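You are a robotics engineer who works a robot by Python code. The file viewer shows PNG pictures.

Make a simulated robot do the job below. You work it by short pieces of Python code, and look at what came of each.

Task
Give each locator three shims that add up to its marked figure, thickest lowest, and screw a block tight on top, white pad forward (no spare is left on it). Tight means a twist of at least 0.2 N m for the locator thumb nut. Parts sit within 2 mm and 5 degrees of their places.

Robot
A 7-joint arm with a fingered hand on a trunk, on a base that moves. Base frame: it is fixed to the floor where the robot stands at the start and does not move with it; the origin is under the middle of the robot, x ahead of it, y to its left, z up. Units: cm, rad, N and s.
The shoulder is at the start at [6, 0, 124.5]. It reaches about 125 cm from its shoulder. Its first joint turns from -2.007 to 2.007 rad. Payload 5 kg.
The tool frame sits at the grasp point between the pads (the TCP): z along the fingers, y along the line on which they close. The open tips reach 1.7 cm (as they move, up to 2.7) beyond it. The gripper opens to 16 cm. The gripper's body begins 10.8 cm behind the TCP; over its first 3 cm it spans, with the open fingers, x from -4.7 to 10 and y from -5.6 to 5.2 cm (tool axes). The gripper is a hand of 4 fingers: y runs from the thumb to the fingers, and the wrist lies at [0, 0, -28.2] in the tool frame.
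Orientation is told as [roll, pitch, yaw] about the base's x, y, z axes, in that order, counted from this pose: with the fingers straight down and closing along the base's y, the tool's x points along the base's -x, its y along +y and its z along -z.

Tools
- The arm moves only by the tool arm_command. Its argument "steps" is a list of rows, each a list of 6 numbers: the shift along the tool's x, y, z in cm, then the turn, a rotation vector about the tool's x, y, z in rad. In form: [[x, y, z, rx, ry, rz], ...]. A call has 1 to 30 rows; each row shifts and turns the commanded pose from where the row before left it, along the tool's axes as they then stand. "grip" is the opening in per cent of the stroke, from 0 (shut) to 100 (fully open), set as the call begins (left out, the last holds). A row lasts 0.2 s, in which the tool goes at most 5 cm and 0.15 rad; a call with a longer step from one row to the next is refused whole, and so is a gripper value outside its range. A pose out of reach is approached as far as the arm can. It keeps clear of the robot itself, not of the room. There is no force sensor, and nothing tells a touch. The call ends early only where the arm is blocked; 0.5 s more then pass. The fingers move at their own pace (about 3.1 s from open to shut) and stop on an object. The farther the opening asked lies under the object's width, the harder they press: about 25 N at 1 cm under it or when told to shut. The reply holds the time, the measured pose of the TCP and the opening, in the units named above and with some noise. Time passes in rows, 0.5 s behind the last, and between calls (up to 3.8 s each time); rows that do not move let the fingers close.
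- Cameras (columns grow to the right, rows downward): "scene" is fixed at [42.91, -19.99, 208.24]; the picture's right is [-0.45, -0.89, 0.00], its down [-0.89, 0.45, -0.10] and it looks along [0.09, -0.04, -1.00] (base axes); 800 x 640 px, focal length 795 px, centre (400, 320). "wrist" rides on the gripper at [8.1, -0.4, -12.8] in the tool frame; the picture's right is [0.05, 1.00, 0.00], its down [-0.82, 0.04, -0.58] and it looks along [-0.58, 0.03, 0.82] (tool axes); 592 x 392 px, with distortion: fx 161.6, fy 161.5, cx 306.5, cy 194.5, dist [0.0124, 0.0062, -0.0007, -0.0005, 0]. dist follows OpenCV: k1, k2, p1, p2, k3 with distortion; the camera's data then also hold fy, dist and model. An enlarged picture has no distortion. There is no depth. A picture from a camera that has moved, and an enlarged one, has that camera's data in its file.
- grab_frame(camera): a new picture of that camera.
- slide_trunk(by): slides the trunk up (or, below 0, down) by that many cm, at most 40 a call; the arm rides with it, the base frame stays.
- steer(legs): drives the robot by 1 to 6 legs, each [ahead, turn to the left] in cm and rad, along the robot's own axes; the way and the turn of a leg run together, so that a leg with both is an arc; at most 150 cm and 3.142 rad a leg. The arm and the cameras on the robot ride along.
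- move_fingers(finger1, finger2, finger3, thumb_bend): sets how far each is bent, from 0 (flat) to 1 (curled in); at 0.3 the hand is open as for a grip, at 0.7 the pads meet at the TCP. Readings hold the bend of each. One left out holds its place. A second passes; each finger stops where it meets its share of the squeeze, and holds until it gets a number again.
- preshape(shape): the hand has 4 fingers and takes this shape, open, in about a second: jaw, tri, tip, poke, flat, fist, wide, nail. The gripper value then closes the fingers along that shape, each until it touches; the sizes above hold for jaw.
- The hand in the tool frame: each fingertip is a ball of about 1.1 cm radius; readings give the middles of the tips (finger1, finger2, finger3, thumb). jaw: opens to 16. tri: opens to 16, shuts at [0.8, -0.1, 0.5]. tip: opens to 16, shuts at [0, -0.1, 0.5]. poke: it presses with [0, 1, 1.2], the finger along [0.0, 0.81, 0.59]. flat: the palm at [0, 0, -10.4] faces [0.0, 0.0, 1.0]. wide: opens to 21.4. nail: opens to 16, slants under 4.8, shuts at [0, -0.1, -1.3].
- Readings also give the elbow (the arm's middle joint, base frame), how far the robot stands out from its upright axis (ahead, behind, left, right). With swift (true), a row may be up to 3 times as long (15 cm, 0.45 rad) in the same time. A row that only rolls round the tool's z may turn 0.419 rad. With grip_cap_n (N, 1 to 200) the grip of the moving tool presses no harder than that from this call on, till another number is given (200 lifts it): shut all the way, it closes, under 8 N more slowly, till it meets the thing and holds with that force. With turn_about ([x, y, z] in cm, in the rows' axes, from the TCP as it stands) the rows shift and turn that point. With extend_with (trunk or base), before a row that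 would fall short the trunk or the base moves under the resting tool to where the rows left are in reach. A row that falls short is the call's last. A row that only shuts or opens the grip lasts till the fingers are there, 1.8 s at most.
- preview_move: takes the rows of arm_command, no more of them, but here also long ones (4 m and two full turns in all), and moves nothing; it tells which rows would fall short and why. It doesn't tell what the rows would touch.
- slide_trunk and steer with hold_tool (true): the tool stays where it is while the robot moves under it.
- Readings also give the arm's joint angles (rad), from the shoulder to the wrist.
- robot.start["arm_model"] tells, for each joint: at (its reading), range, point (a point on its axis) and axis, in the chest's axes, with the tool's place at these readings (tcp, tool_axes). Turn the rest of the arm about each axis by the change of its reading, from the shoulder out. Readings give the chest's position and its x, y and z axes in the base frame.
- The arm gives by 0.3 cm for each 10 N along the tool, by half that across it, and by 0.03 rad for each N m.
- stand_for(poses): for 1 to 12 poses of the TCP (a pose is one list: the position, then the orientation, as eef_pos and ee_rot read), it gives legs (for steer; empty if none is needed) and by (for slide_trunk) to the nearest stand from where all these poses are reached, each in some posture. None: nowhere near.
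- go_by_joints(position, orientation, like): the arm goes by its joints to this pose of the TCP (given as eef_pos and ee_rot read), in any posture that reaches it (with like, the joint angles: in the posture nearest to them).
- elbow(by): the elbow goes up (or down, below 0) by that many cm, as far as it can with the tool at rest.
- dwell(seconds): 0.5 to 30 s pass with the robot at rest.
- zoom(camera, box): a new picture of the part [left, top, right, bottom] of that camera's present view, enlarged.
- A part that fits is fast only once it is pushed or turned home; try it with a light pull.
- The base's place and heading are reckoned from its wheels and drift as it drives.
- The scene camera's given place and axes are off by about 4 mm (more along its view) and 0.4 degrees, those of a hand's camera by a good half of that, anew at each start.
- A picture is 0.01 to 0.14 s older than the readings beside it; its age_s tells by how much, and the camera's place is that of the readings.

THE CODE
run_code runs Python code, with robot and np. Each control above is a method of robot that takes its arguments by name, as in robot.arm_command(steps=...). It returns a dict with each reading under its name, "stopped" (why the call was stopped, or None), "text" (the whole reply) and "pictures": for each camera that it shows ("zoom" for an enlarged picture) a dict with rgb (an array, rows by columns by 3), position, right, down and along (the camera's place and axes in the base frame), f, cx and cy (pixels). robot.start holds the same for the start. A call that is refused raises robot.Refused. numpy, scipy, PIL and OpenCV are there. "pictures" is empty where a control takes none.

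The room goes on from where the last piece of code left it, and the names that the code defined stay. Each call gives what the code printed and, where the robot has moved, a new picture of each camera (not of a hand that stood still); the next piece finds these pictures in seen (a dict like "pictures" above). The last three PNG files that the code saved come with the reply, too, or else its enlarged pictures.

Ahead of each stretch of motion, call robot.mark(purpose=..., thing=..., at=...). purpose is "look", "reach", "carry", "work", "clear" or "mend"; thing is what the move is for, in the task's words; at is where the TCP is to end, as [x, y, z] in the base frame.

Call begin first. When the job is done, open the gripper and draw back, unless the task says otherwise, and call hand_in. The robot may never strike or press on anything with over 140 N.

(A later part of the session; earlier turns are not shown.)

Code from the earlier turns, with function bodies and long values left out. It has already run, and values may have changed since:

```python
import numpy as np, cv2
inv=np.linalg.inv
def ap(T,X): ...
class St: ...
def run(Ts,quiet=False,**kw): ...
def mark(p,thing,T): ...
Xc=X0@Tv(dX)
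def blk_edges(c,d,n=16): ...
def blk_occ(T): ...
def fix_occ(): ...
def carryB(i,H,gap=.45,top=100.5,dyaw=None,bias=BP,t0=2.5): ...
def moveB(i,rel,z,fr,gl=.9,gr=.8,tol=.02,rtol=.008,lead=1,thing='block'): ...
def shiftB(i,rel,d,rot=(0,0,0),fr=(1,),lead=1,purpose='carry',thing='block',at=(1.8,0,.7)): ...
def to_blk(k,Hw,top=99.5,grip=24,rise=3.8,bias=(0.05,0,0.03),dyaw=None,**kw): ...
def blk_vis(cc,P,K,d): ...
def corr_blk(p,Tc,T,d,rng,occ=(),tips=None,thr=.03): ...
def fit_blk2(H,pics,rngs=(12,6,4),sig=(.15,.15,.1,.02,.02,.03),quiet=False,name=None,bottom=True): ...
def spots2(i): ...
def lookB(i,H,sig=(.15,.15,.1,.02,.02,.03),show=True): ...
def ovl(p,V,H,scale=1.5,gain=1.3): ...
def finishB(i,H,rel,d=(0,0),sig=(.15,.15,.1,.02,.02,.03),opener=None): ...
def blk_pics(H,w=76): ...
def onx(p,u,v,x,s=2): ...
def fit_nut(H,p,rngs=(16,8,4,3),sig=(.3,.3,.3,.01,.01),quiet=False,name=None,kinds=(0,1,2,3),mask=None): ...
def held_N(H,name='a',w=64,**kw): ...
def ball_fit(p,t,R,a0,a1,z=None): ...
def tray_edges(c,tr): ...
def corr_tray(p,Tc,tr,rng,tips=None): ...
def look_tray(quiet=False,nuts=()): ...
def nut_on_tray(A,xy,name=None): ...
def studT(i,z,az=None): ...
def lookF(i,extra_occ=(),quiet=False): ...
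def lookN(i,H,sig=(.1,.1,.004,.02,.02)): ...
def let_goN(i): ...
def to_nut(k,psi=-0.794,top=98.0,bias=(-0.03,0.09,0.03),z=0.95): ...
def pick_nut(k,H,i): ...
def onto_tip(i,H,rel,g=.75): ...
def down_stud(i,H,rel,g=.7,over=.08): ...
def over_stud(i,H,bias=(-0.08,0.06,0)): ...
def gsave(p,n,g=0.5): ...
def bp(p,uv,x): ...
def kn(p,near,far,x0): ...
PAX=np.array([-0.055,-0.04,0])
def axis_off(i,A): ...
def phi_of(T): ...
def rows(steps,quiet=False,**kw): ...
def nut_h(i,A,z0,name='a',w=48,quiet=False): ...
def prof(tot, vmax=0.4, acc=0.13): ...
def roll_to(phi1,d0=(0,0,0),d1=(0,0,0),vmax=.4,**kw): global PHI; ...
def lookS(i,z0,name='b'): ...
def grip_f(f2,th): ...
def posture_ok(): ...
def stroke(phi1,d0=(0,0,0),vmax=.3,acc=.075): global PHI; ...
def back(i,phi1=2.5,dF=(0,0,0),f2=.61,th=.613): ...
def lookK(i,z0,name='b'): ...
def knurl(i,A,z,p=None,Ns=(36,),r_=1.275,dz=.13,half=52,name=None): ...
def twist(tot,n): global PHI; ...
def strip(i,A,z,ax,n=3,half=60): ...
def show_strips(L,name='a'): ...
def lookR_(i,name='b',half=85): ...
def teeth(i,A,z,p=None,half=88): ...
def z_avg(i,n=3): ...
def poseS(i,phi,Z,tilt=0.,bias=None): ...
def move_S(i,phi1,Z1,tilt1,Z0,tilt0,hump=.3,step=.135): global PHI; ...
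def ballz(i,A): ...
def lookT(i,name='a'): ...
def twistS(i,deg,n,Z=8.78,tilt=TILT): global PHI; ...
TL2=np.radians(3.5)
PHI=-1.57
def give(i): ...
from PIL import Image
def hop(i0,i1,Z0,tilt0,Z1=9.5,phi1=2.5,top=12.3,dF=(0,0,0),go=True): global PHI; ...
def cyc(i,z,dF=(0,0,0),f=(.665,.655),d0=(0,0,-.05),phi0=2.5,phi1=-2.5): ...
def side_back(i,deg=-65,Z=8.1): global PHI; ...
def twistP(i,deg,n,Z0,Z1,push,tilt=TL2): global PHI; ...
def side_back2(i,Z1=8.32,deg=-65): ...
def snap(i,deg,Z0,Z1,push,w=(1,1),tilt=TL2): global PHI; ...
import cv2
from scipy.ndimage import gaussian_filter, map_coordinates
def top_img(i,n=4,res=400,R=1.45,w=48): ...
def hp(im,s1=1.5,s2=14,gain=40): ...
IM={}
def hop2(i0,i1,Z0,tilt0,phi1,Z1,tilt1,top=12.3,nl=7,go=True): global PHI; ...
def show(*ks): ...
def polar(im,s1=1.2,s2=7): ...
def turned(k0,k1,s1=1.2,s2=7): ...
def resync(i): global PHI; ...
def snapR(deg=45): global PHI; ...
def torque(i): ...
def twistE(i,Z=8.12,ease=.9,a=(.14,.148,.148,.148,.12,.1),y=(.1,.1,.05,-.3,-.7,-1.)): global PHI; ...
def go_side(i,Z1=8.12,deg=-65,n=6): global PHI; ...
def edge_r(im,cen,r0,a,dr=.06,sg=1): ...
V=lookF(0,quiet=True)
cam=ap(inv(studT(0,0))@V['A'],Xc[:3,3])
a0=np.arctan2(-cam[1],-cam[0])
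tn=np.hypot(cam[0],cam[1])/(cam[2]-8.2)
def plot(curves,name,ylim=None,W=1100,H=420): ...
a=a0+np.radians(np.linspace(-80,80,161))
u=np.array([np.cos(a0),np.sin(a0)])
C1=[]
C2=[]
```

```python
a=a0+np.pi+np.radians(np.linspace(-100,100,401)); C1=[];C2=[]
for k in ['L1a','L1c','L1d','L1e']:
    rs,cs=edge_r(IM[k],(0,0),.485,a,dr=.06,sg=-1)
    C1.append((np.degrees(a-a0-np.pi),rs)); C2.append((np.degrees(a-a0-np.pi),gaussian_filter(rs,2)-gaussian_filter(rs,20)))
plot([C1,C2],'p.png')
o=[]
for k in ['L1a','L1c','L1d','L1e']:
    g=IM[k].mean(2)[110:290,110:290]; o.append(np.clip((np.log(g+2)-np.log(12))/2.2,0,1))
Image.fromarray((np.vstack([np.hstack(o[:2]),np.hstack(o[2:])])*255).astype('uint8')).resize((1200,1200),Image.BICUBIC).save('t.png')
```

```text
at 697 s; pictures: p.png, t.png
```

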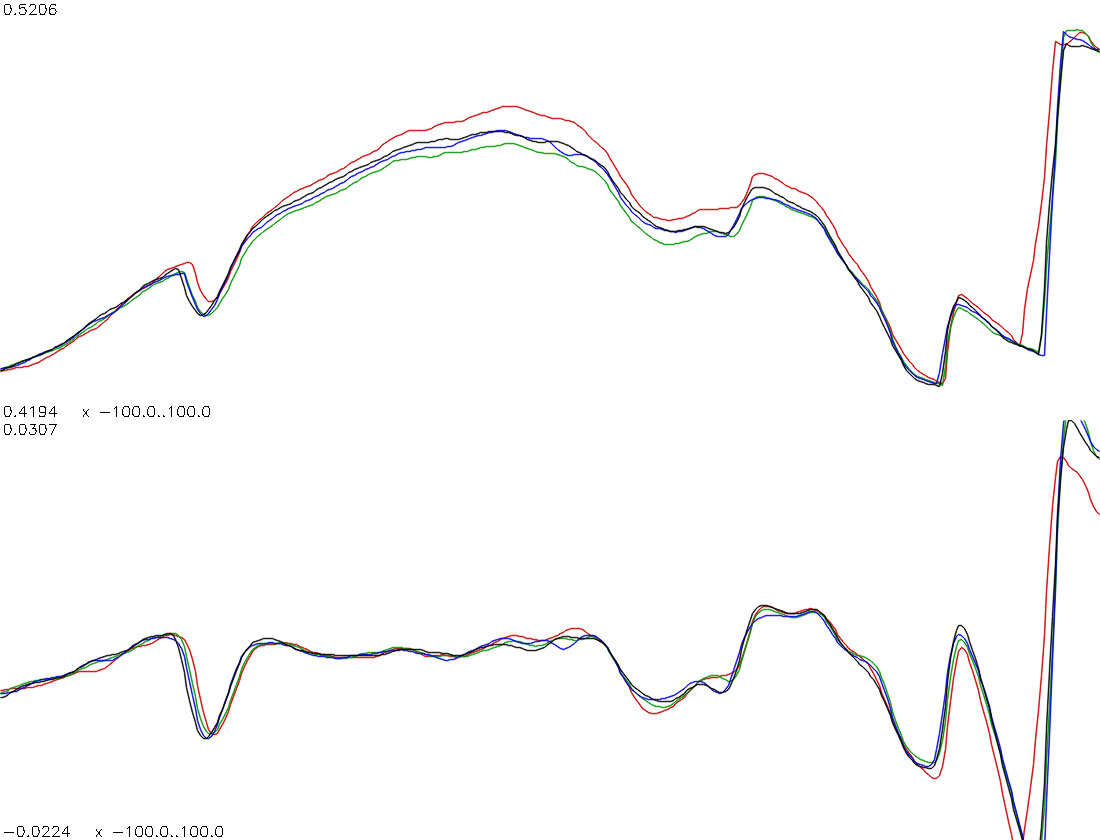

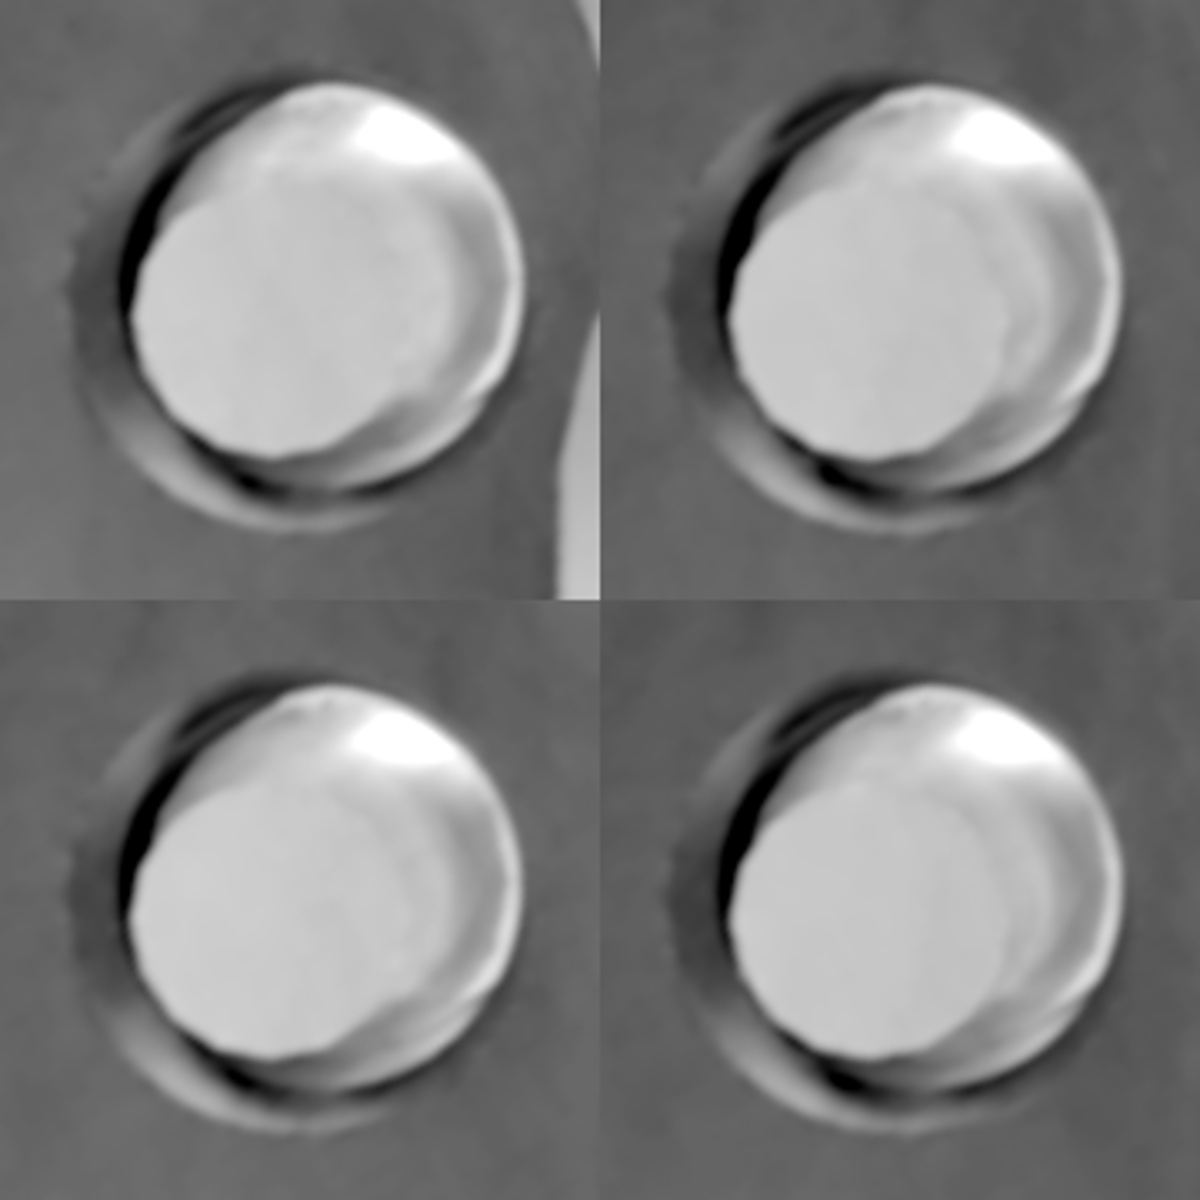

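```python
def edges(im,a0,tn):
    u=np.array([np.cos(a0),np.sin(a0)])
    As=np.radians(np.linspace(-56,56,225)); An=np.radians(np.linspace(-40,10,101)); Ab=np.radians(np.linspace(-50,12,125))
    return (As,edge_r(im,u*.12*tn,.3,a0+As,sg=-1)[0]),(An,edge_r(im,(0,0),1.17,a0+An,dr=.035,sg=1)[0]),(Ab,edge_r(im,(0,0),.485,a0+np.pi+Ab,sg=-1)[0])
def dturn(k0,k1,a0,tn):
    e0=edges(IM[k0],a0,tn); e1=edges(IM[k1],a0,tn); D=[y[1]-x[1] for x,y in zip(e0,e1)]
    # unknown: shift u, shift v, scale of the nut; extra shift u of the stud
    A=[];y=[]
    for (ang,r),d,kind in zip(e0,D,'snb'):
        c,s=np.cos(ang),np.sin(ang); w={'s':1,'n':1,'b':1}[kind]
        if kind=='s': A+=list(np.c_[c,s,r+.12*tn*c,c]); 
        if kind=='n': A+=list(np.c_[c,s,r,0*c])
        if kind=='b': A+=list(np.c_[-c,-s,r,0*c])
        y+=list(d)
    x,*_=np.linalg.lstsq(np.array(A),np.array(y),rcond=None)
    print(k0,k1,'means',[round(d.mean(),4) for d in D],'x',x.round(4),'turn %.1f deg'%(-x[3]/tn/.125*360))
for k in ['L1a','L1c','L1e']: dturn('L1d',k,a0,tn)
dturn('L1c','L1e',a0,tn)
for j in range(3):
    IM['tmp']=top_img(0,n=3,w=44+3*j); dturn('L1d','tmp',a0,tn)
show('L1e')
```

```text
L1d L1a means [np.float64(-0.0053), np.float64(-0.0014), np.float64(0.0049)] x [-0.004 -0.     0.002 -0.003] turn 12.6 deg
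L1d L1c means [np.float64(0.0018), np.float64(0.0016), np.float64(-0.0021)] x [ 0.002  0.001 -0.    -0.   ] turn 0.5 deg
L1d L1e means [np.float64(0.0005), np.float64(0.0011), np.float64(0.0009)] x [-0.     0.001  0.001  0.   ] turn -1.1 deg
L1c L1e means [np.float64(-0.0013), np.float64(-0.0005), np.float64(0.003)] x [-0.003 -0.     0.002  0.   ] turn -1.6 deg
L1d tmp means [np.float64(0.0035), np.float64(0.0014), np.float64(-0.0047)] x [ 0.004  0.001 -0.002  0.001] turn -3.2 deg
L1d tmp means [np.float64(0.0029), np.float64(0.0009), np.float64(-0.0042)] x [ 0.004  0.001 -0.002  0.001] turn -2.4 deg
L1d tmp means [np.float64(0.0031), np.float64(0.0016), np.float64(-0.0026)] x [ 0.003  0.001 -0.001  0.001] turn -4.8 deg
at 697 s; pictures: t.png
```

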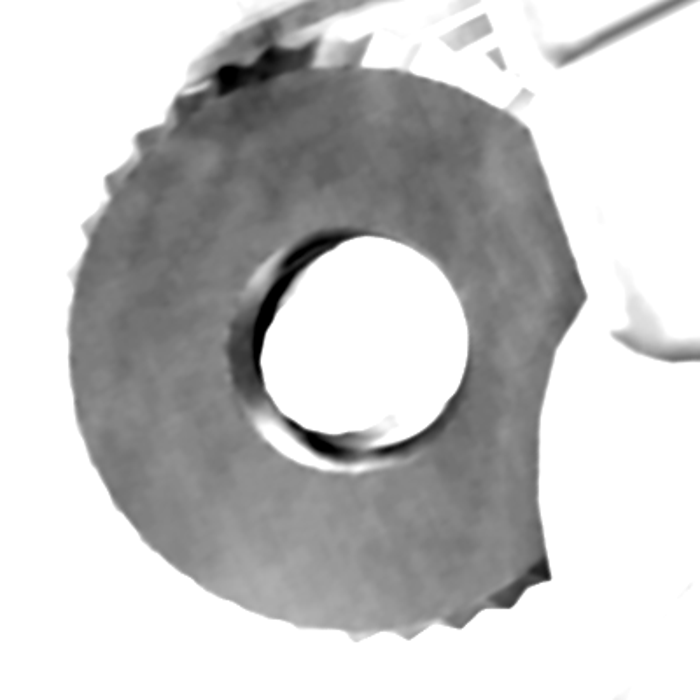

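```python
mark('reach','locator thumb nut (5 mm): final tightening',poseS(1,np.radians(-65),8.1,TL2))
hop2(0,1,8.12,TL2,np.radians(-65),8.08,TL2)
e,q=give(1); print(z_avg(1,2))
def view(i):
    V=lookF(i,quiet=True); cam=ap(inv(studT(i,0))@V['A'],Xc[:3,3]); return np.arctan2(-cam[1],-cam[0]),np.hypot(cam[0],cam[1])/(cam[2]-8.2)
def rec(i,k):
    IM[k]=[top_img(i,n=2,w=w) for w in (44,47,50,53)]; VW[k]=view(i); print(k,np.round(VW[k],4))
def dturn2(k0,k1):
    a0,tn=VW[k0]; out=[]
    for x in IM[k0]:
        for y in IM[k1]:
            e0=edges(x,a0,tn); e1=edges(y,a0,tn); A=[];b=[]
            for (ang,r),(_,r1),kind in zip(e0,e1,'snb'):
                c,s=np.cos(ang),np.sin(ang)
                A+=list({'s':np.c_[c,s,r+.12*tn*c,c],'n':np.c_[c,s,r,0*c],'b':np.c_[-c,-s,r,0*c]}[kind]); b+=list(r1-r)
            out.append(np.linalg.lstsq(np.array(A),np.array(b),rcond=None)[0][3]-.17*(VW[k1][1]-tn))
    t=-np.array(out)/tn/.125*360; print(k0,'->',k1,'turn %.1f +- %.1f deg'%(t.mean(),t.std())); return t.mean()
VW={}; rec(1,'L2p')
```

```text
[[-1.13 -1.13 -1.13 -1.13 -1.13 -1.13 -1.13 -1.13 -1.13 -1.13 -1.13 -1.13 -1.13 -1.13]
 [ 0.    0.    0.    0.06  0.2   0.39  0.61  0.8   0.94  1.    1.    1.    1.    1.  ]
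 [ 8.63  9.8  11.13 12.11 12.3  12.3  12.3  12.3  12.28 11.73 10.67  9.47  8.49  8.08]]
t 699.7 pos [61.89, -24.08, 94.51] [0.06, 0.0, 2.96] err [ 0.029  0.172 -0.04   0.001  0.    -0.001] w 2.5 stopped None 
  tips [[2.99, -1.38, -1.55], [0.0, 3.19, 0.52], [-3.03, -1.63, -2.29], [0.0, -3.15, 0.49]] q [-0.232, 0.853, -0.798, 1.967, 0.876, 0.691, 0.653]
act-cmd (tool) [ 0.08  -0.02   0.021] yaw 0.0003 thumb F [-1.29  2.95  7.23] finger F [ 1.38 -2.78  7.58] teeth phase 2.82 amp 0.214 arc 75
[6.971 6.971]
L2p [-2.553  0.644]
at 700 s; pictures: scene, wrist, a.png
```

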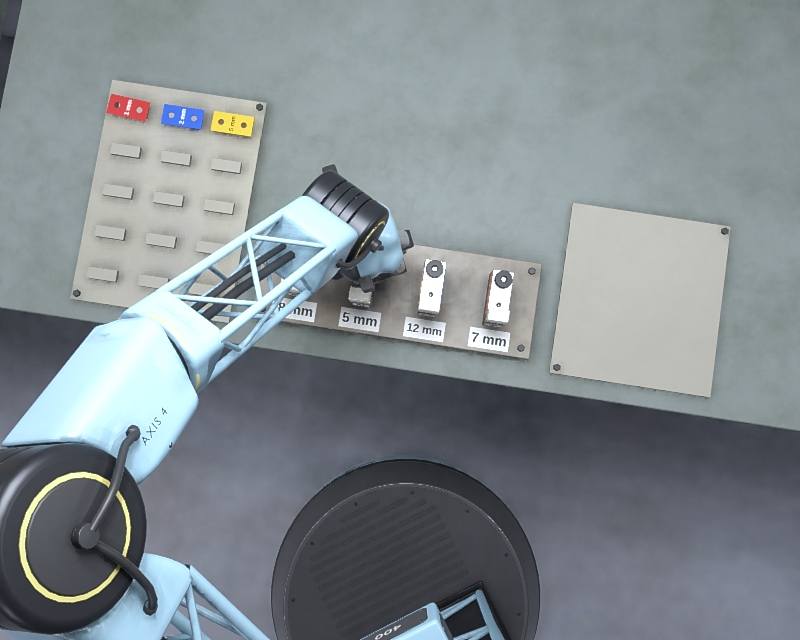

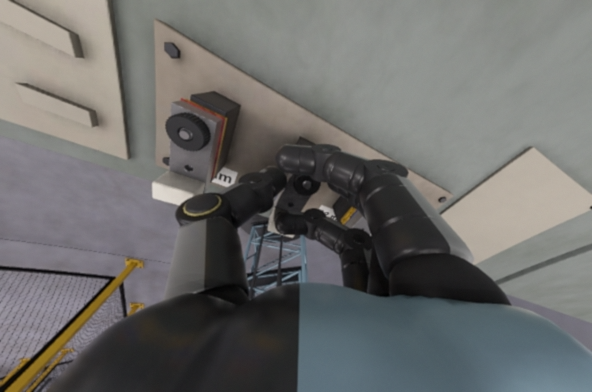

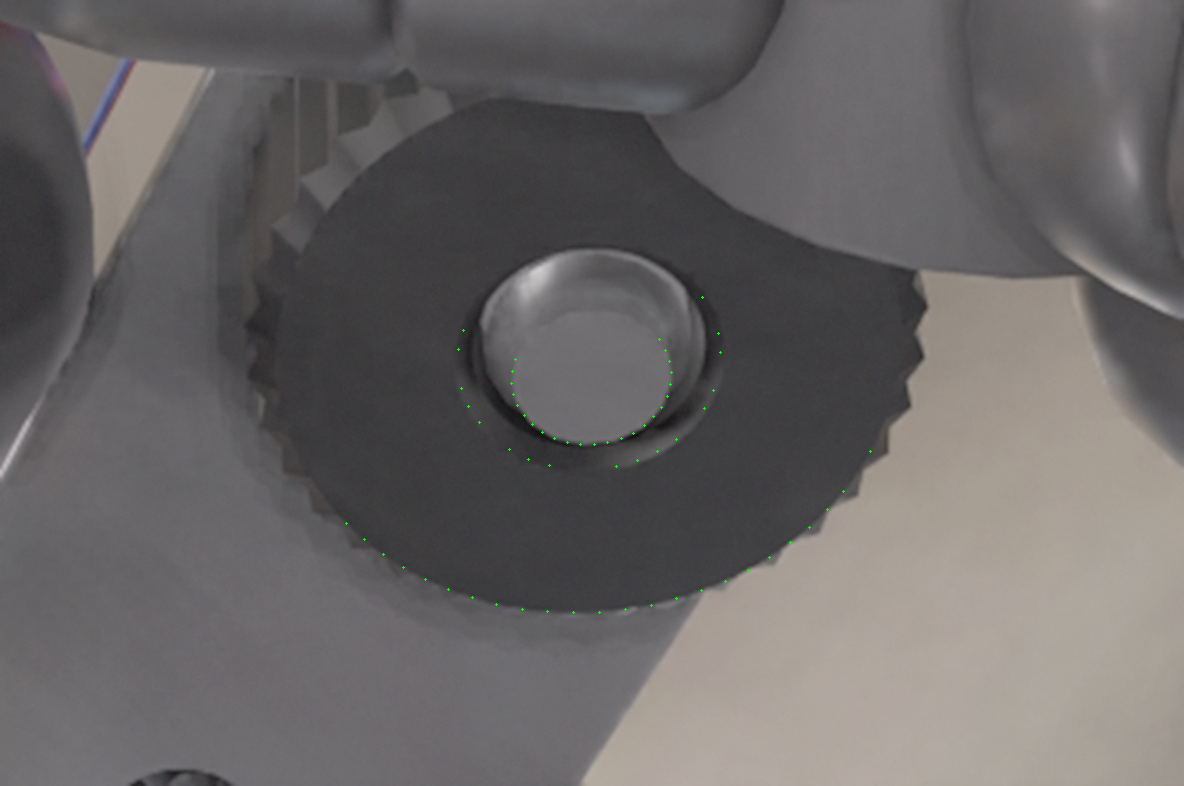

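```python
IM['L1E']=[IM['L1e'],IM['tmp']]; VW['L1E']=(a0,tn); dturn2('L1E','L2p')
mark('work','locator thumb nut (5 mm): tighten',poseS(1,np.radians(-111),8.14,TL2))
grip_f(.72,.71); e,q=give(1)
if posture_ok() and q[1][2]<8.02:
    twistE(1,Z=8.15,y=(.05,-.05,-.35,-.7,-.9,-1.)); torque(1)
    grip_f(.6,.613); assert posture_ok()
    mark('clear','locator thumb nut (5 mm)',poseS(1,np.radians(-65),8.08,TL2))
    go_side(1,Z1=8.08); give(1); print(z_avg(1,2)); rec(1,'L2q'); dturn2('L2p','L2q')
```

```text
L1E -> L2p turn 9.2 +- 2.9 deg
t 700.5 pos [61.82, -23.61, 94.73] [0.057, 0.0, 2.957] err [-0.125 -0.263 -0.287  0.004 -0.     0.002] w 2.43 stopped None 
  tips [[2.99, -1.38, -1.55], [-0.04, 2.7, 0.86], [-3.03, -1.63, -2.29], [0.0, -2.33, 0.88]] q [-0.236, 0.85, -0.798, 1.967, 0.874, 0.696, 0.658]
act-cmd (tool) [ 0.098 -0.313 -0.264] yaw 0.0027 thumb F [-1.05  2.49  7.17] finger F [ 1.03 -2.09  7.46] teeth phase 2.77 amp 0.220 arc 59
t 702.2 pos [62.57, -23.71, 94.89] [0.059, -0.003, 2.16] err [ 0.185  0.211 -0.403  0.002 -0.003 -0.005] w 2.26 stopped None 
  tips [[2.99, -1.38, -1.55], [0.0, 2.74, 0.89], [-3.03, -1.63, -2.29], [-0.01, -1.69, 0.59]] q [-0.333, 0.976, -0.97, 1.916, 1.0, 0.881, 1.386]
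give [ 0.13  0.13 -0.35] yaw -0.0028 net normal -8 N, along the rim -9 N thumb [0.98 2.32 7.62] finger [-0.59 -1.83  7.57]
t 703.6 pos [62.46, -23.64, 94.84] [0.063, -0.001, 2.154] err [ 0.066  0.261 -0.35  -0.002 -0.001  0.001] w 2.8 stopped None 
  tips [[2.99, -1.38, -1.55], [0.0, 2.74, 0.89], [-3.03, -1.63, -2.29], [-0.04, -3.47, 0.57]] q [-0.335, 0.979, -0.972, 1.916, 0.998, 0.881, 1.395]
t 705.7 pos [61.86, -24.0, 94.63] [0.06, 0.0, 2.961] err [-0.015  0.106 -0.164  0.001  0.    -0.002] w 2.57 stopped None 
  tips [[2.99, -1.38, -1.55], [0.08, 3.0, 0.71], [-3.03, -1.63, -2.29], [0.03, -3.07, 0.54]] q [-0.236, 0.855, -0.803, 1.967, 0.878, 0.695, 0.651]
act-cmd (tool) [ 0.093  0.039 -0.053] yaw 0.0000 thumb F [-1.19  2.85  7.27] finger F [ 1.42 -2.63  7.45] teeth phase 2.85 amp 0.210 arc 74
[6.976 6.975]
L2q [-2.56  0.64]
L2p -> L2q turn -1.3 +- 2.4 deg
at 706 s; pictures: scene, wrist, a.png
```

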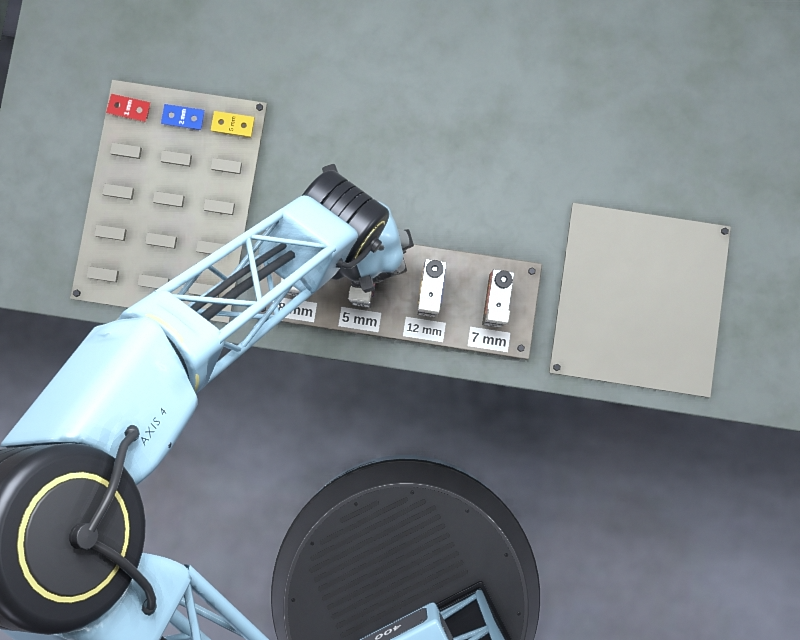

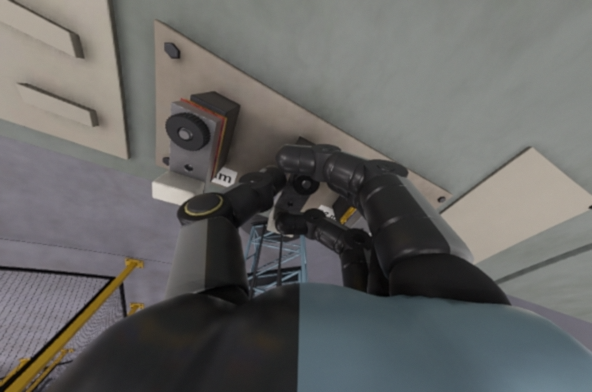

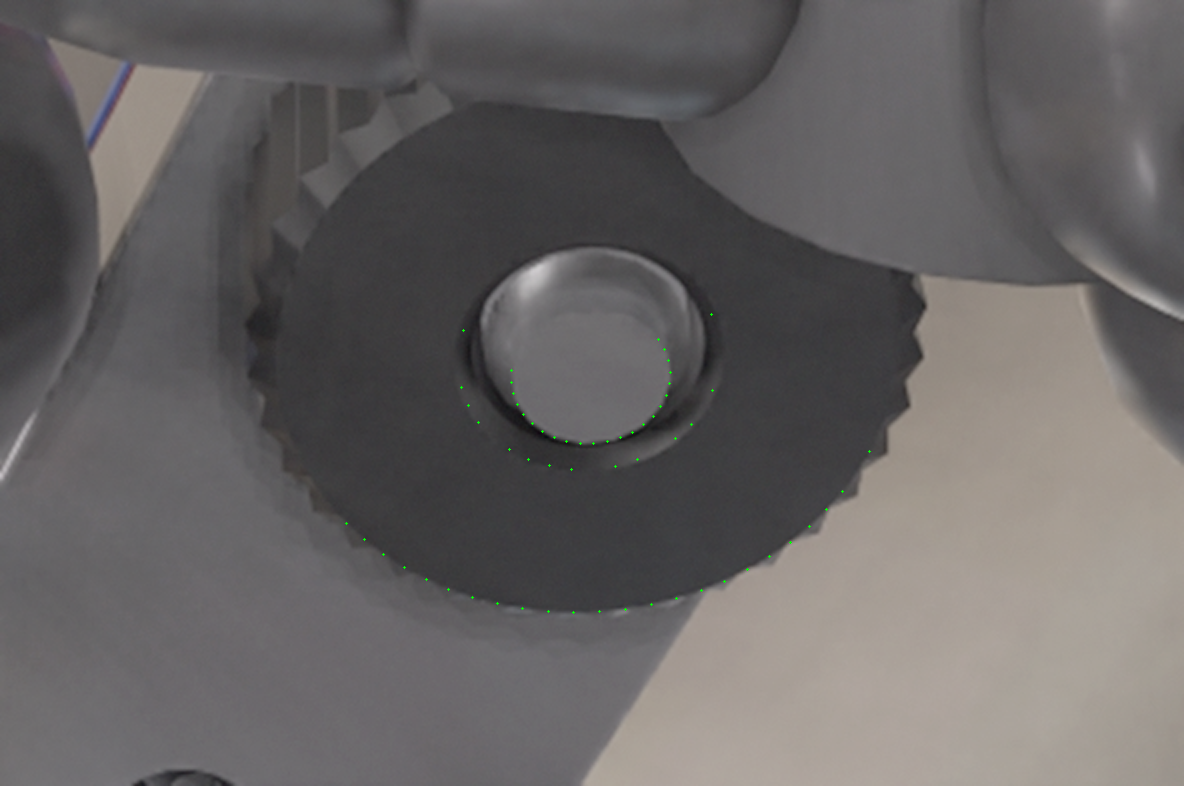

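```python
mark('mend','locator thumb nut (5 mm): pinch higher',poseS(1,PHI,8.33,TL2))
run([poseS(1,PHI,8.35,TL2)]); e,q=give(1)
grip_f(.72,.71); e,q=give(1); print(posture_ok(),np.hypot(*q[1][:2]))
```

```text
t 706.2 pos [61.91, -23.98, 94.88] [0.06, 0.001, 2.957] err [ 0.031  0.076 -0.146  0.001  0.001  0.002] w 2.57 stopped None 
  tips [[2.99, -1.38, -1.55], [0.08, 3.0, 0.71], [-3.03, -1.63, -2.29], [0.03, -3.07, 0.54]] q [-0.237, 0.853, -0.805, 1.967, 0.876, 0.696, 0.654]
act-cmd (tool) [0.094 0.003 0.008] yaw 0.0029 thumb F [-1.2   2.88  7.48] finger F [ 1.4  -2.61  7.66] teeth phase 2.70 amp 0.218 arc 73
t 707.1 pos [61.99, -23.63, 95.03] [0.057, 0.0, 2.954] err [ 0.046 -0.273 -0.318  0.004 -0.     0.005] w 2.39 stopped None 
  tips [[2.99, -1.38, -1.55], [-0.05, 2.53, 0.81], [-3.03, -1.63, -2.29], [-0.07, -2.19, 0.67]] q [-0.241, 0.85, -0.806, 1.967, 0.876, 0.702, 0.66]
act-cmd (tool) [ 0.138 -0.311 -0.23 ] yaw 0.0041 thumb F [-1.01  2.36  7.63] finger F [ 0.98 -1.92  7.74] teeth phase 2.89 amp 0.184 arc 47
True 2.566143787091891
at 707 s; pictures: scene, wrist, a.png
```

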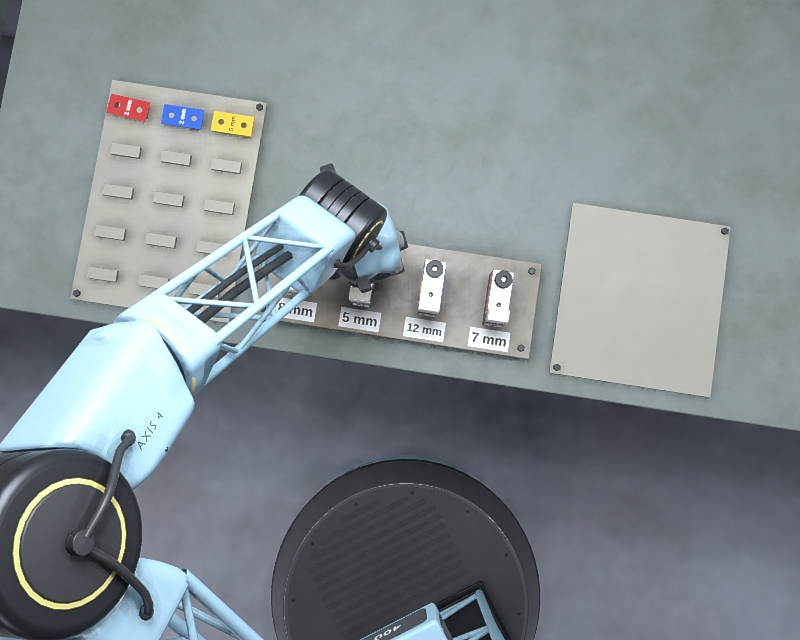

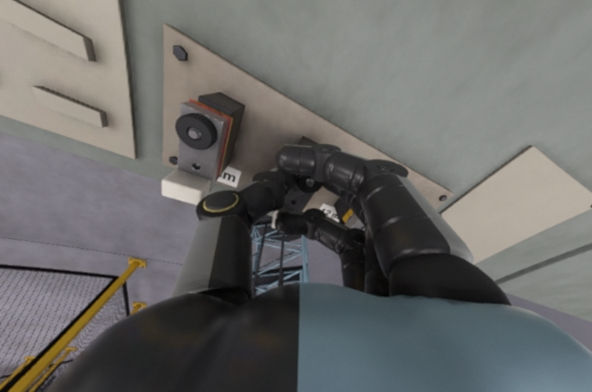

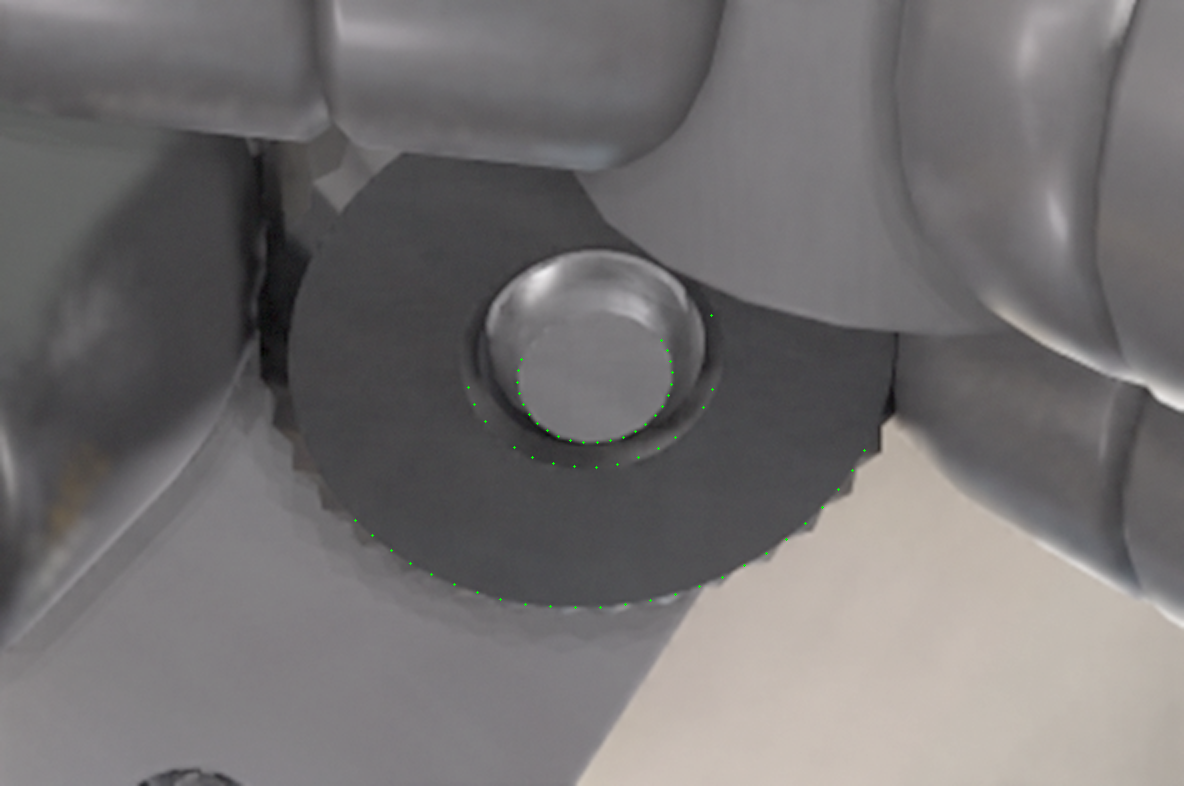

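```python
run([poseS(1,PHI-.05,8.55,TL2)]); PHI-=.05
e,q=give(1); print(np.hypot(*q[1][:2]))
if np.hypot(*q[1][:2])>2.15:
    grip_f(.72,.71); e,q=give(1); print(posture_ok(),np.hypot(*q[1][:2]))
```

```text
t 707.8 pos [61.97, -23.79, 95.16] [0.048, 0.001, 2.911] err [ 0.048 -0.122 -0.238  0.013  0.001 -0.002] w 2.34 stopped None 
  tips [[2.99, -1.38, -1.55], [-0.01, 2.47, 0.79], [-3.03, -1.63, -2.29], [0.04, -1.87, 0.69]] q [-0.241, 0.852, -0.813, 1.963, 0.883, 0.716, 0.695]
act-cmd (tool) [ 0.168 -0.259 -0.151] yaw -0.0008 thumb F [-0.64  2.11  7.76] finger F [ 0.95 -1.93  7.86] teeth phase 2.78 amp 0.173 arc 41
2.2024646333331153
t 708.7 pos [62.07, -23.56, 94.96] [0.056, 0.0, 2.912] err [ 0.092 -0.38  -0.054  0.005  0.    -0.003] w 2.19 stopped None 
  tips [[2.99, -1.38, -1.55], [0.04, 2.54, 0.88], [-3.03, -1.63, -2.29], [0.04, -1.59, 0.55]] q [-0.248, 0.853, -0.815, 1.965, 0.881, 0.709, 0.7]
act-cmd (tool) [ 0.156 -0.427 -0.05 ] yaw -0.0030 thumb F [-0.61  1.99  7.79] finger F [ 0.96 -1.84  7.69] teeth phase 2.87 amp 0.171 arc 41
True 2.083360688850511
at 709 s; pictures: scene, wrist, a.png
```

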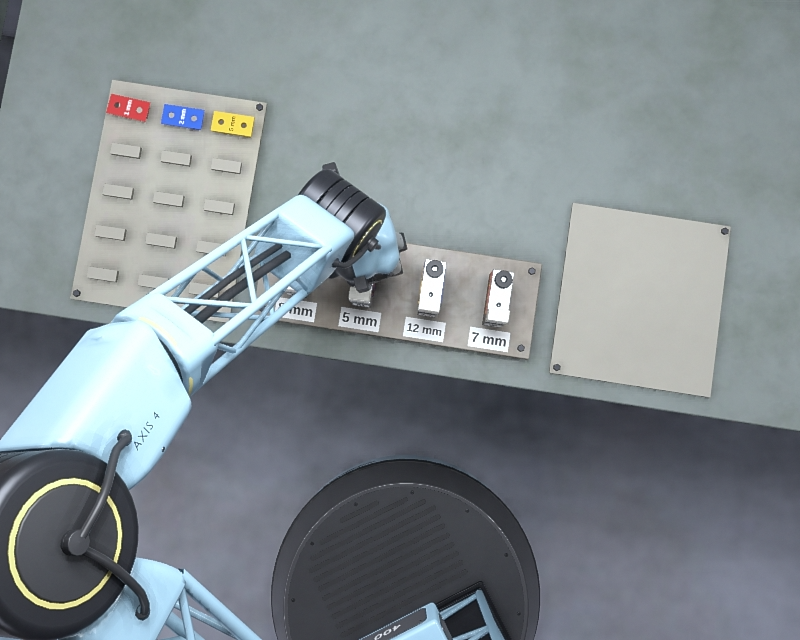

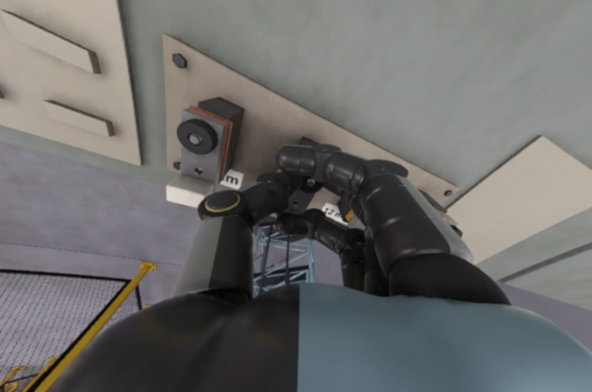

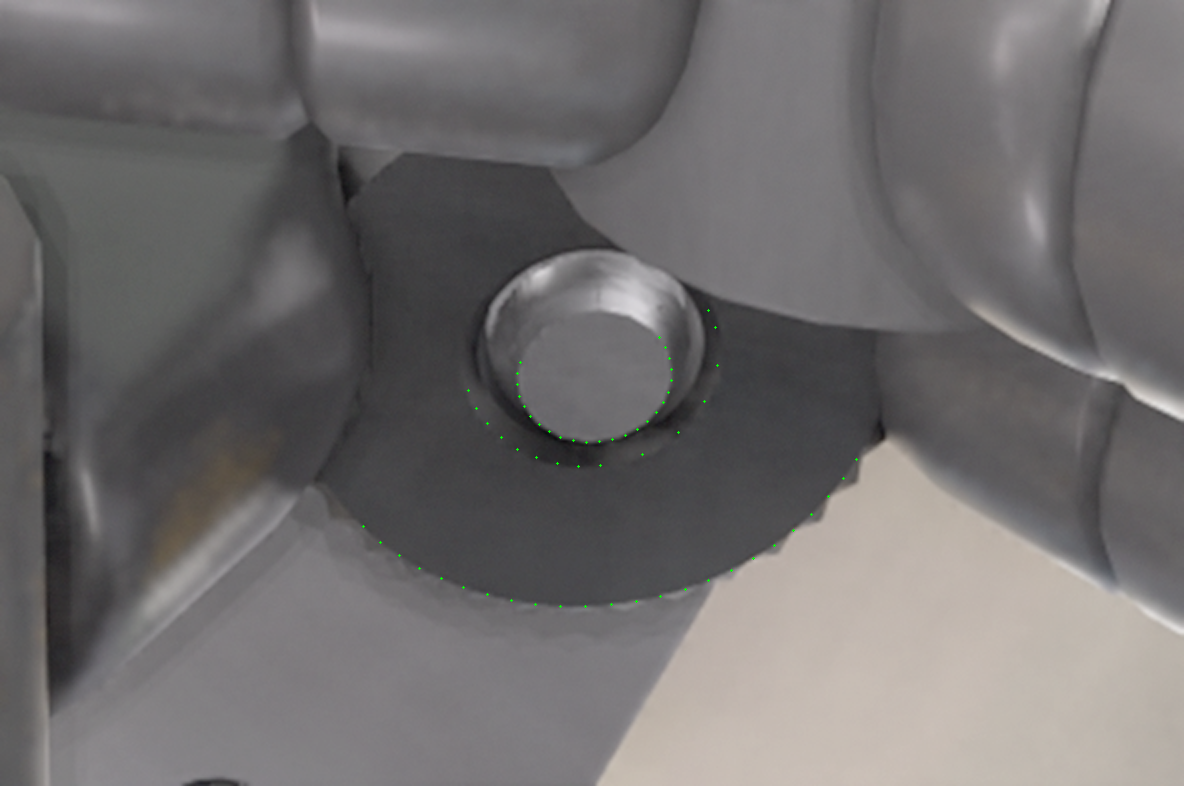

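```python
mark('work','locator thumb nut (5 mm): tighten',poseS(1,np.radians(-113),8.45,TL2))
twistE(1,Z=8.45,y=(.05,0,-.25,-.6,-.85,-1.)); torque(1)
grip_f(.6,.613); assert posture_ok()
mark('clear','locator thumb nut (5 mm)',poseS(1,np.radians(-65),8.3,TL2))
go_side(1,Z1=8.3); give(1); print(z_avg(1,2)); rec(1,'L2r'); dturn2('L2p','L2r'); dturn2('L2q','L2r')
```

```text
t 710.3 pos [62.81, -23.66, 94.91] [0.061, 0.004, 2.116] err [ 0.228 -0.048 -0.138  0.     0.005 -0.011] w 2.1 stopped None 
  tips [[2.99, -1.38, -1.55], [0.01, 3.05, 1.0], [-3.03, -1.63, -2.29], [-0.01, -1.09, 0.23]] q [-0.339, 0.976, -0.974, 1.915, 1.0, 0.88, 1.433]
give [ 0.25 -0.14 -0.12] yaw -0.0127 net normal 12 N, along the rim -15 N thumb [1.07 1.93 8.06] finger [-0.55 -1.92  7.53]
t 711.5 pos [62.52, -23.57, 94.97] [0.057, 0.002, 2.108] err [ 0.003  0.159 -0.186  0.004  0.002 -0.003] w 2.48 stopped None 
  tips [[2.99, -1.38, -1.55], [-0.1, 3.04, 0.57], [-3.03, -1.63, -2.29], [-0.06, -2.99, 0.39]] q [-0.335, 0.974, -0.972, 1.918, 1.004, 0.881, 1.433]
t 713.8 pos [61.98, -23.92, 94.75] [0.062, 0.002, 2.962] err [ 0.089 -0.    -0.07  -0.001  0.002 -0.003] w 2.48 stopped None 
  tips [[2.99, -1.38, -1.55], [-0.1, 3.04, 0.57], [-3.03, -1.63, -2.29], [-0.06, -2.99, 0.39]] q [-0.244, 0.859, -0.813, 1.965, 0.887, 0.703, 0.644]
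act-cmd (tool) [ 0.162 -0.089 -0.072] yaw -0.0021 thumb F [-1.24  2.89  7.65] finger F [ 1.28 -2.59  7.83] teeth phase 1.80 amp 0.235 arc 74
[6.974 6.975]
L2r [-2.544  0.635]
L2p -> L2r turn -1.7 +- 3.1 deg
L2q -> L2r turn -0.3 +- 2.5 deg
at 714 s; pictures: scene, wrist, a.png
```

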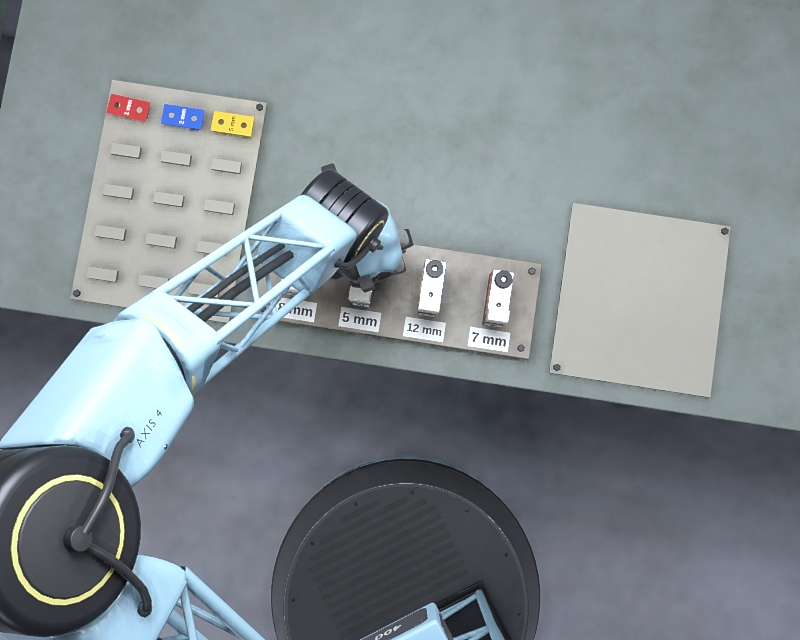

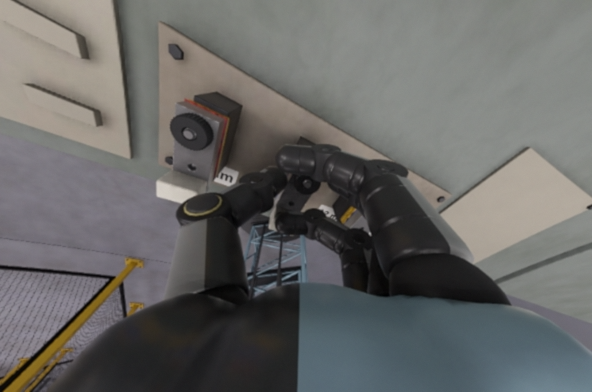

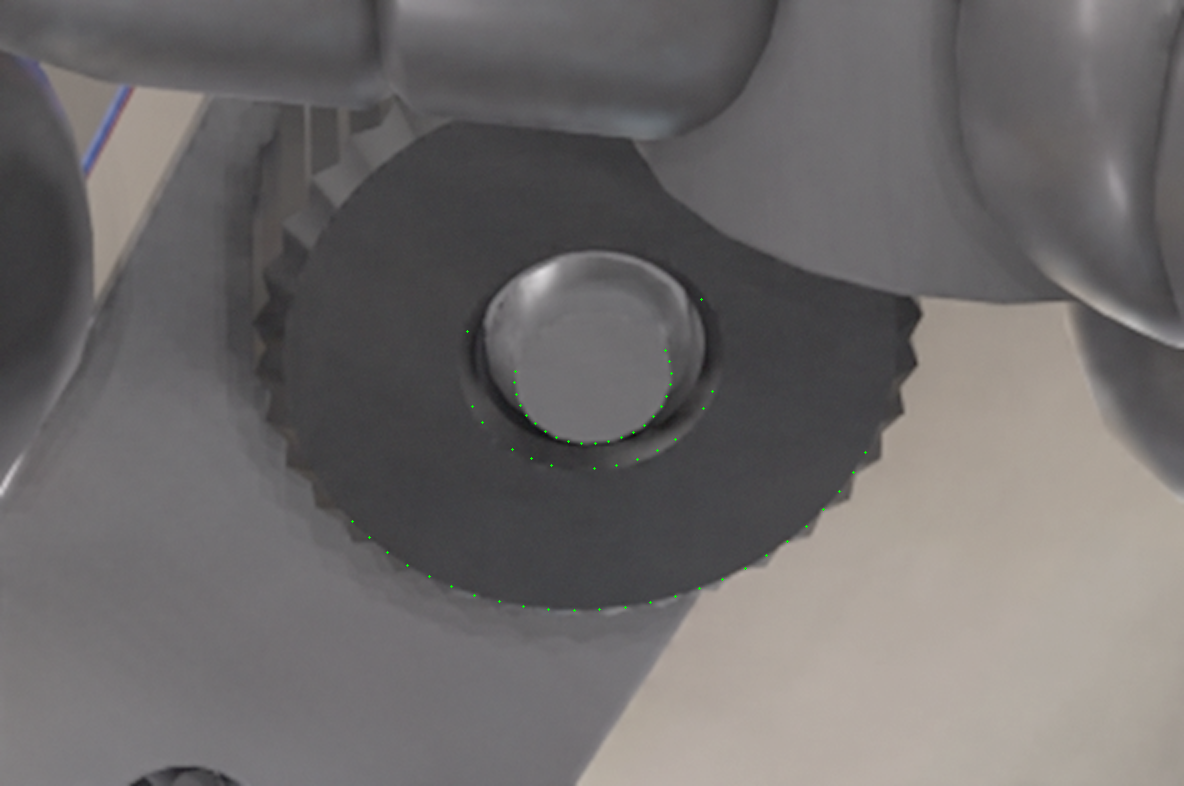

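```python
mark('reach','locator thumb nut (12 mm)',poseS(2,2.5,9.5))
hop(1,2,8.3,TL2)
o,z=lookS(2,7.485,'b')
```

```text
t 717.1 pos [55.8, -32.08, 96.03] [0.002, 0.003, 0.31] err [ 0.176  0.004 -0.151 -0.002  0.003  0.   ] w 2.48 stopped None 
  tips [[2.99, -1.38, -1.55], [-0.1, 3.04, 0.57], [-3.03, -1.63, -2.29], [-0.06, -2.99, 0.39]] q [0.606, 0.632, 0.04, 1.997, -0.045, 0.517, -2.414]
axis [-0.153 -0.04   9.551] tilt [0.005 0.003] dphi -0.0002 nut z 7.491 bend [0.83, 0.6, 0.86, 0.61]
at 717 s; pictures: scene, wrist, b.png
```

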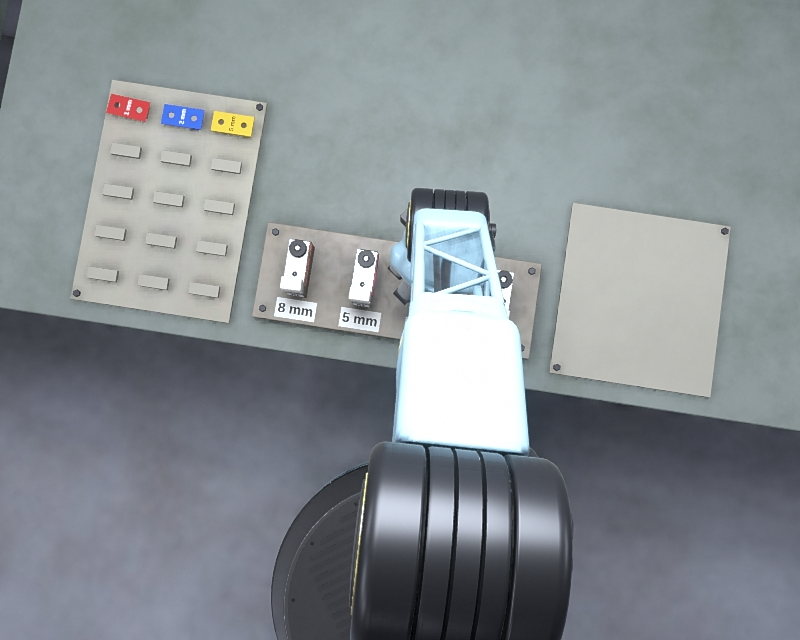

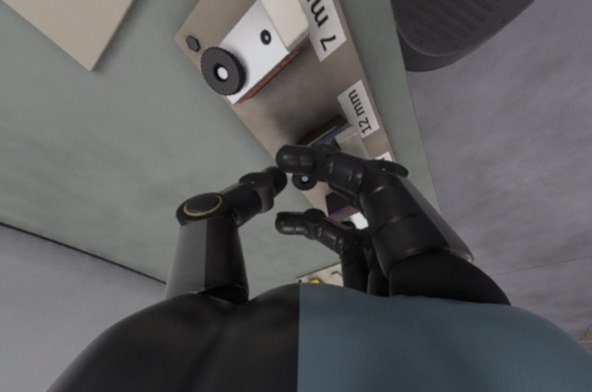

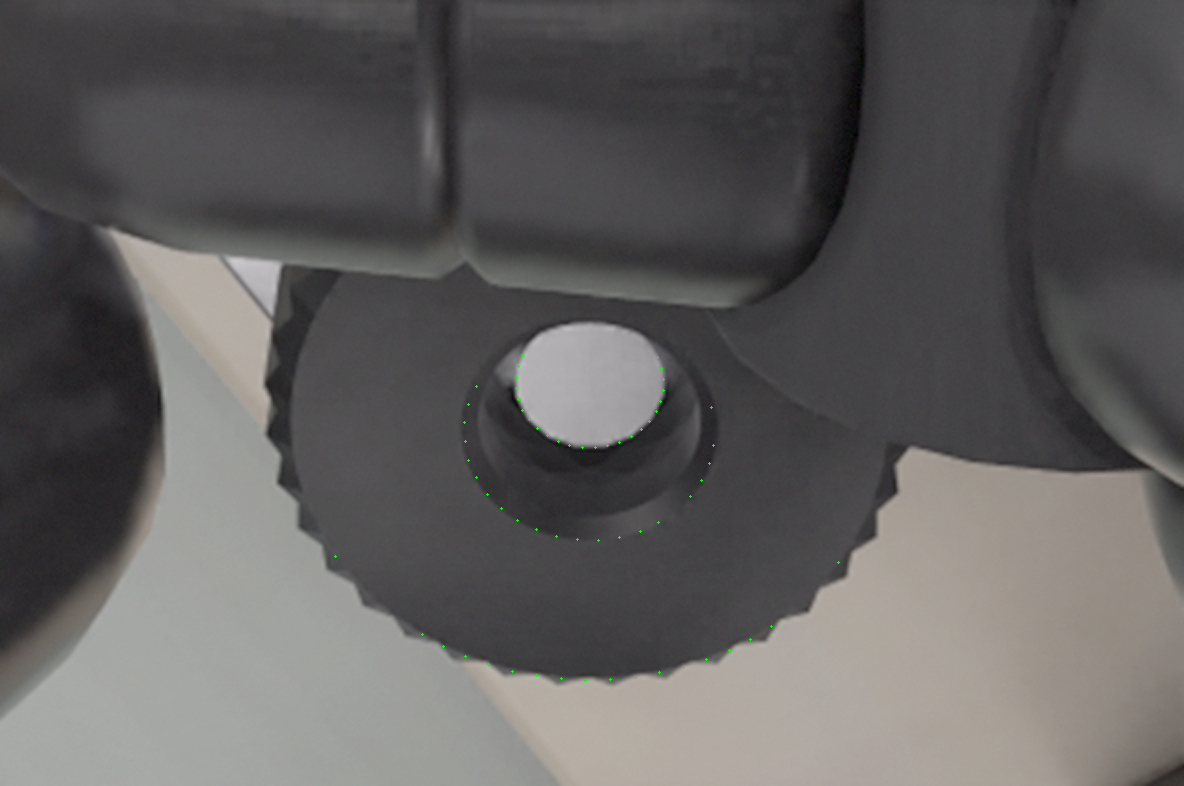

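```python
mark('work','locator thumb nut (12 mm): screw down',poseS(2,-2.5,9.33))
grip_f(.665,.655); assert posture_ok()
stroke(-2.5,d0=(.05,0,-.14))
o,z=lookS(2,7.39,'b')
if abs(z-7.392)<.025:
    o,z=cyc(2,z,dF=(0,0,0))
print(ap(inv(studT(2,0))@St.C,PAX).round(3))
```

```text
t 718.4 pos [55.96, -32.19, 96.12] [0.002, 0.001, 0.306] err [ 0.057 -0.15  -0.241 -0.002  0.001  0.004] w 2.26 stopped None 
  tips [[2.99, -1.38, -1.55], [-0.01, 2.03, 0.72], [-3.03, -1.63, -2.29], [0.02, -2.19, 0.44]] q [0.604, 0.63, 0.038, 1.997, -0.045, 0.517, -2.412]
t 723.0 pos [55.87, -32.13, 96.01] [-0.001, -0.001, 1.588] err [ 0.068  0.141 -0.271  0.001 -0.001  0.005] w 2.26 stopped None 
  tips [[2.99, -1.38, -1.55], [0.05, 1.9, 0.75], [-3.03, -1.63, -2.29], [-0.02, -2.54, 0.36]] q [-0.204, 0.976, -1.045, 1.997, 1.127, 0.915, 1.648]
axis [-0.123 -0.078  9.514] tilt [0.    0.001] dphi -0.0070 nut z 7.415 bend [0.83, 0.66, 0.86, 0.63]
t 723.9 pos [55.96, -32.07, 95.77] [-0.002, -0.001, 1.595] err [ 0.01   0.05  -0.031  0.002 -0.001 -0.002] w 2.47 stopped None 
  tips [[2.99, -1.38, -1.55], [-0.01, 2.91, 0.74], [-3.03, -1.63, -2.29], [0.0, -3.0, 0.38]] q [-0.202, 0.976, -1.042, 1.995, 1.131, 0.913, 1.642]
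t 727.8 pos [55.97, -32.12, 95.77] [0.003, 0.003, 0.313] err [ 0.056 -0.046 -0.031 -0.003  0.003 -0.003] w 2.47 stopped None 
  tips [[2.99, -1.38, -1.55], [-0.01, 2.91, 0.74], [-3.03, -1.63, -2.29], [0.0, -3.0, 0.38]] q [0.595, 0.635, 0.03, 1.993, -0.038, 0.517, -2.421]
axis [-0.025  0.022  9.38 ] tilt [0.003 0.005] dphi 0.0013 nut z 7.421 bend [0.83, 0.61, 0.86, 0.61]
t 728.9 pos [56.05, -32.14, 96.01] [0.0, 0.001, 0.309] err [-0.014 -0.089 -0.271 -0.     0.001  0.001] w 2.29 stopped None 
  tips [[2.99, -1.38, -1.55], [0.04, 2.16, 0.82], [-3.03, -1.63, -2.29], [0.01, -2.36, 0.49]] q [0.593, 0.634, 0.028, 1.993, -0.037, 0.517, -2.417]
t 733.3 pos [55.94, -32.14, 95.99] [-0.009, -0.001, 1.588] err [ 0.067  0.074 -0.301  0.009 -0.001  0.005] w 2.2 stopped None 
  tips [[2.99, -1.38, -1.55], [0.0, 2.1, 0.74], [-3.03, -1.63, -2.29], [-0.05, -2.16, 0.41]] q [-0.202, 0.979, -1.049, 1.997, 1.143, 0.92, 1.637]
axis [ 0.05  -0.018  9.41 ] tilt [-0.008 -0.002] dphi -0.0056 nut z 7.316 bend [0.83, 0.65, 0.86, 0.65]
[-0.018  0.075  9.313]
at 733 s; pictures: scene, wrist, b.png
```

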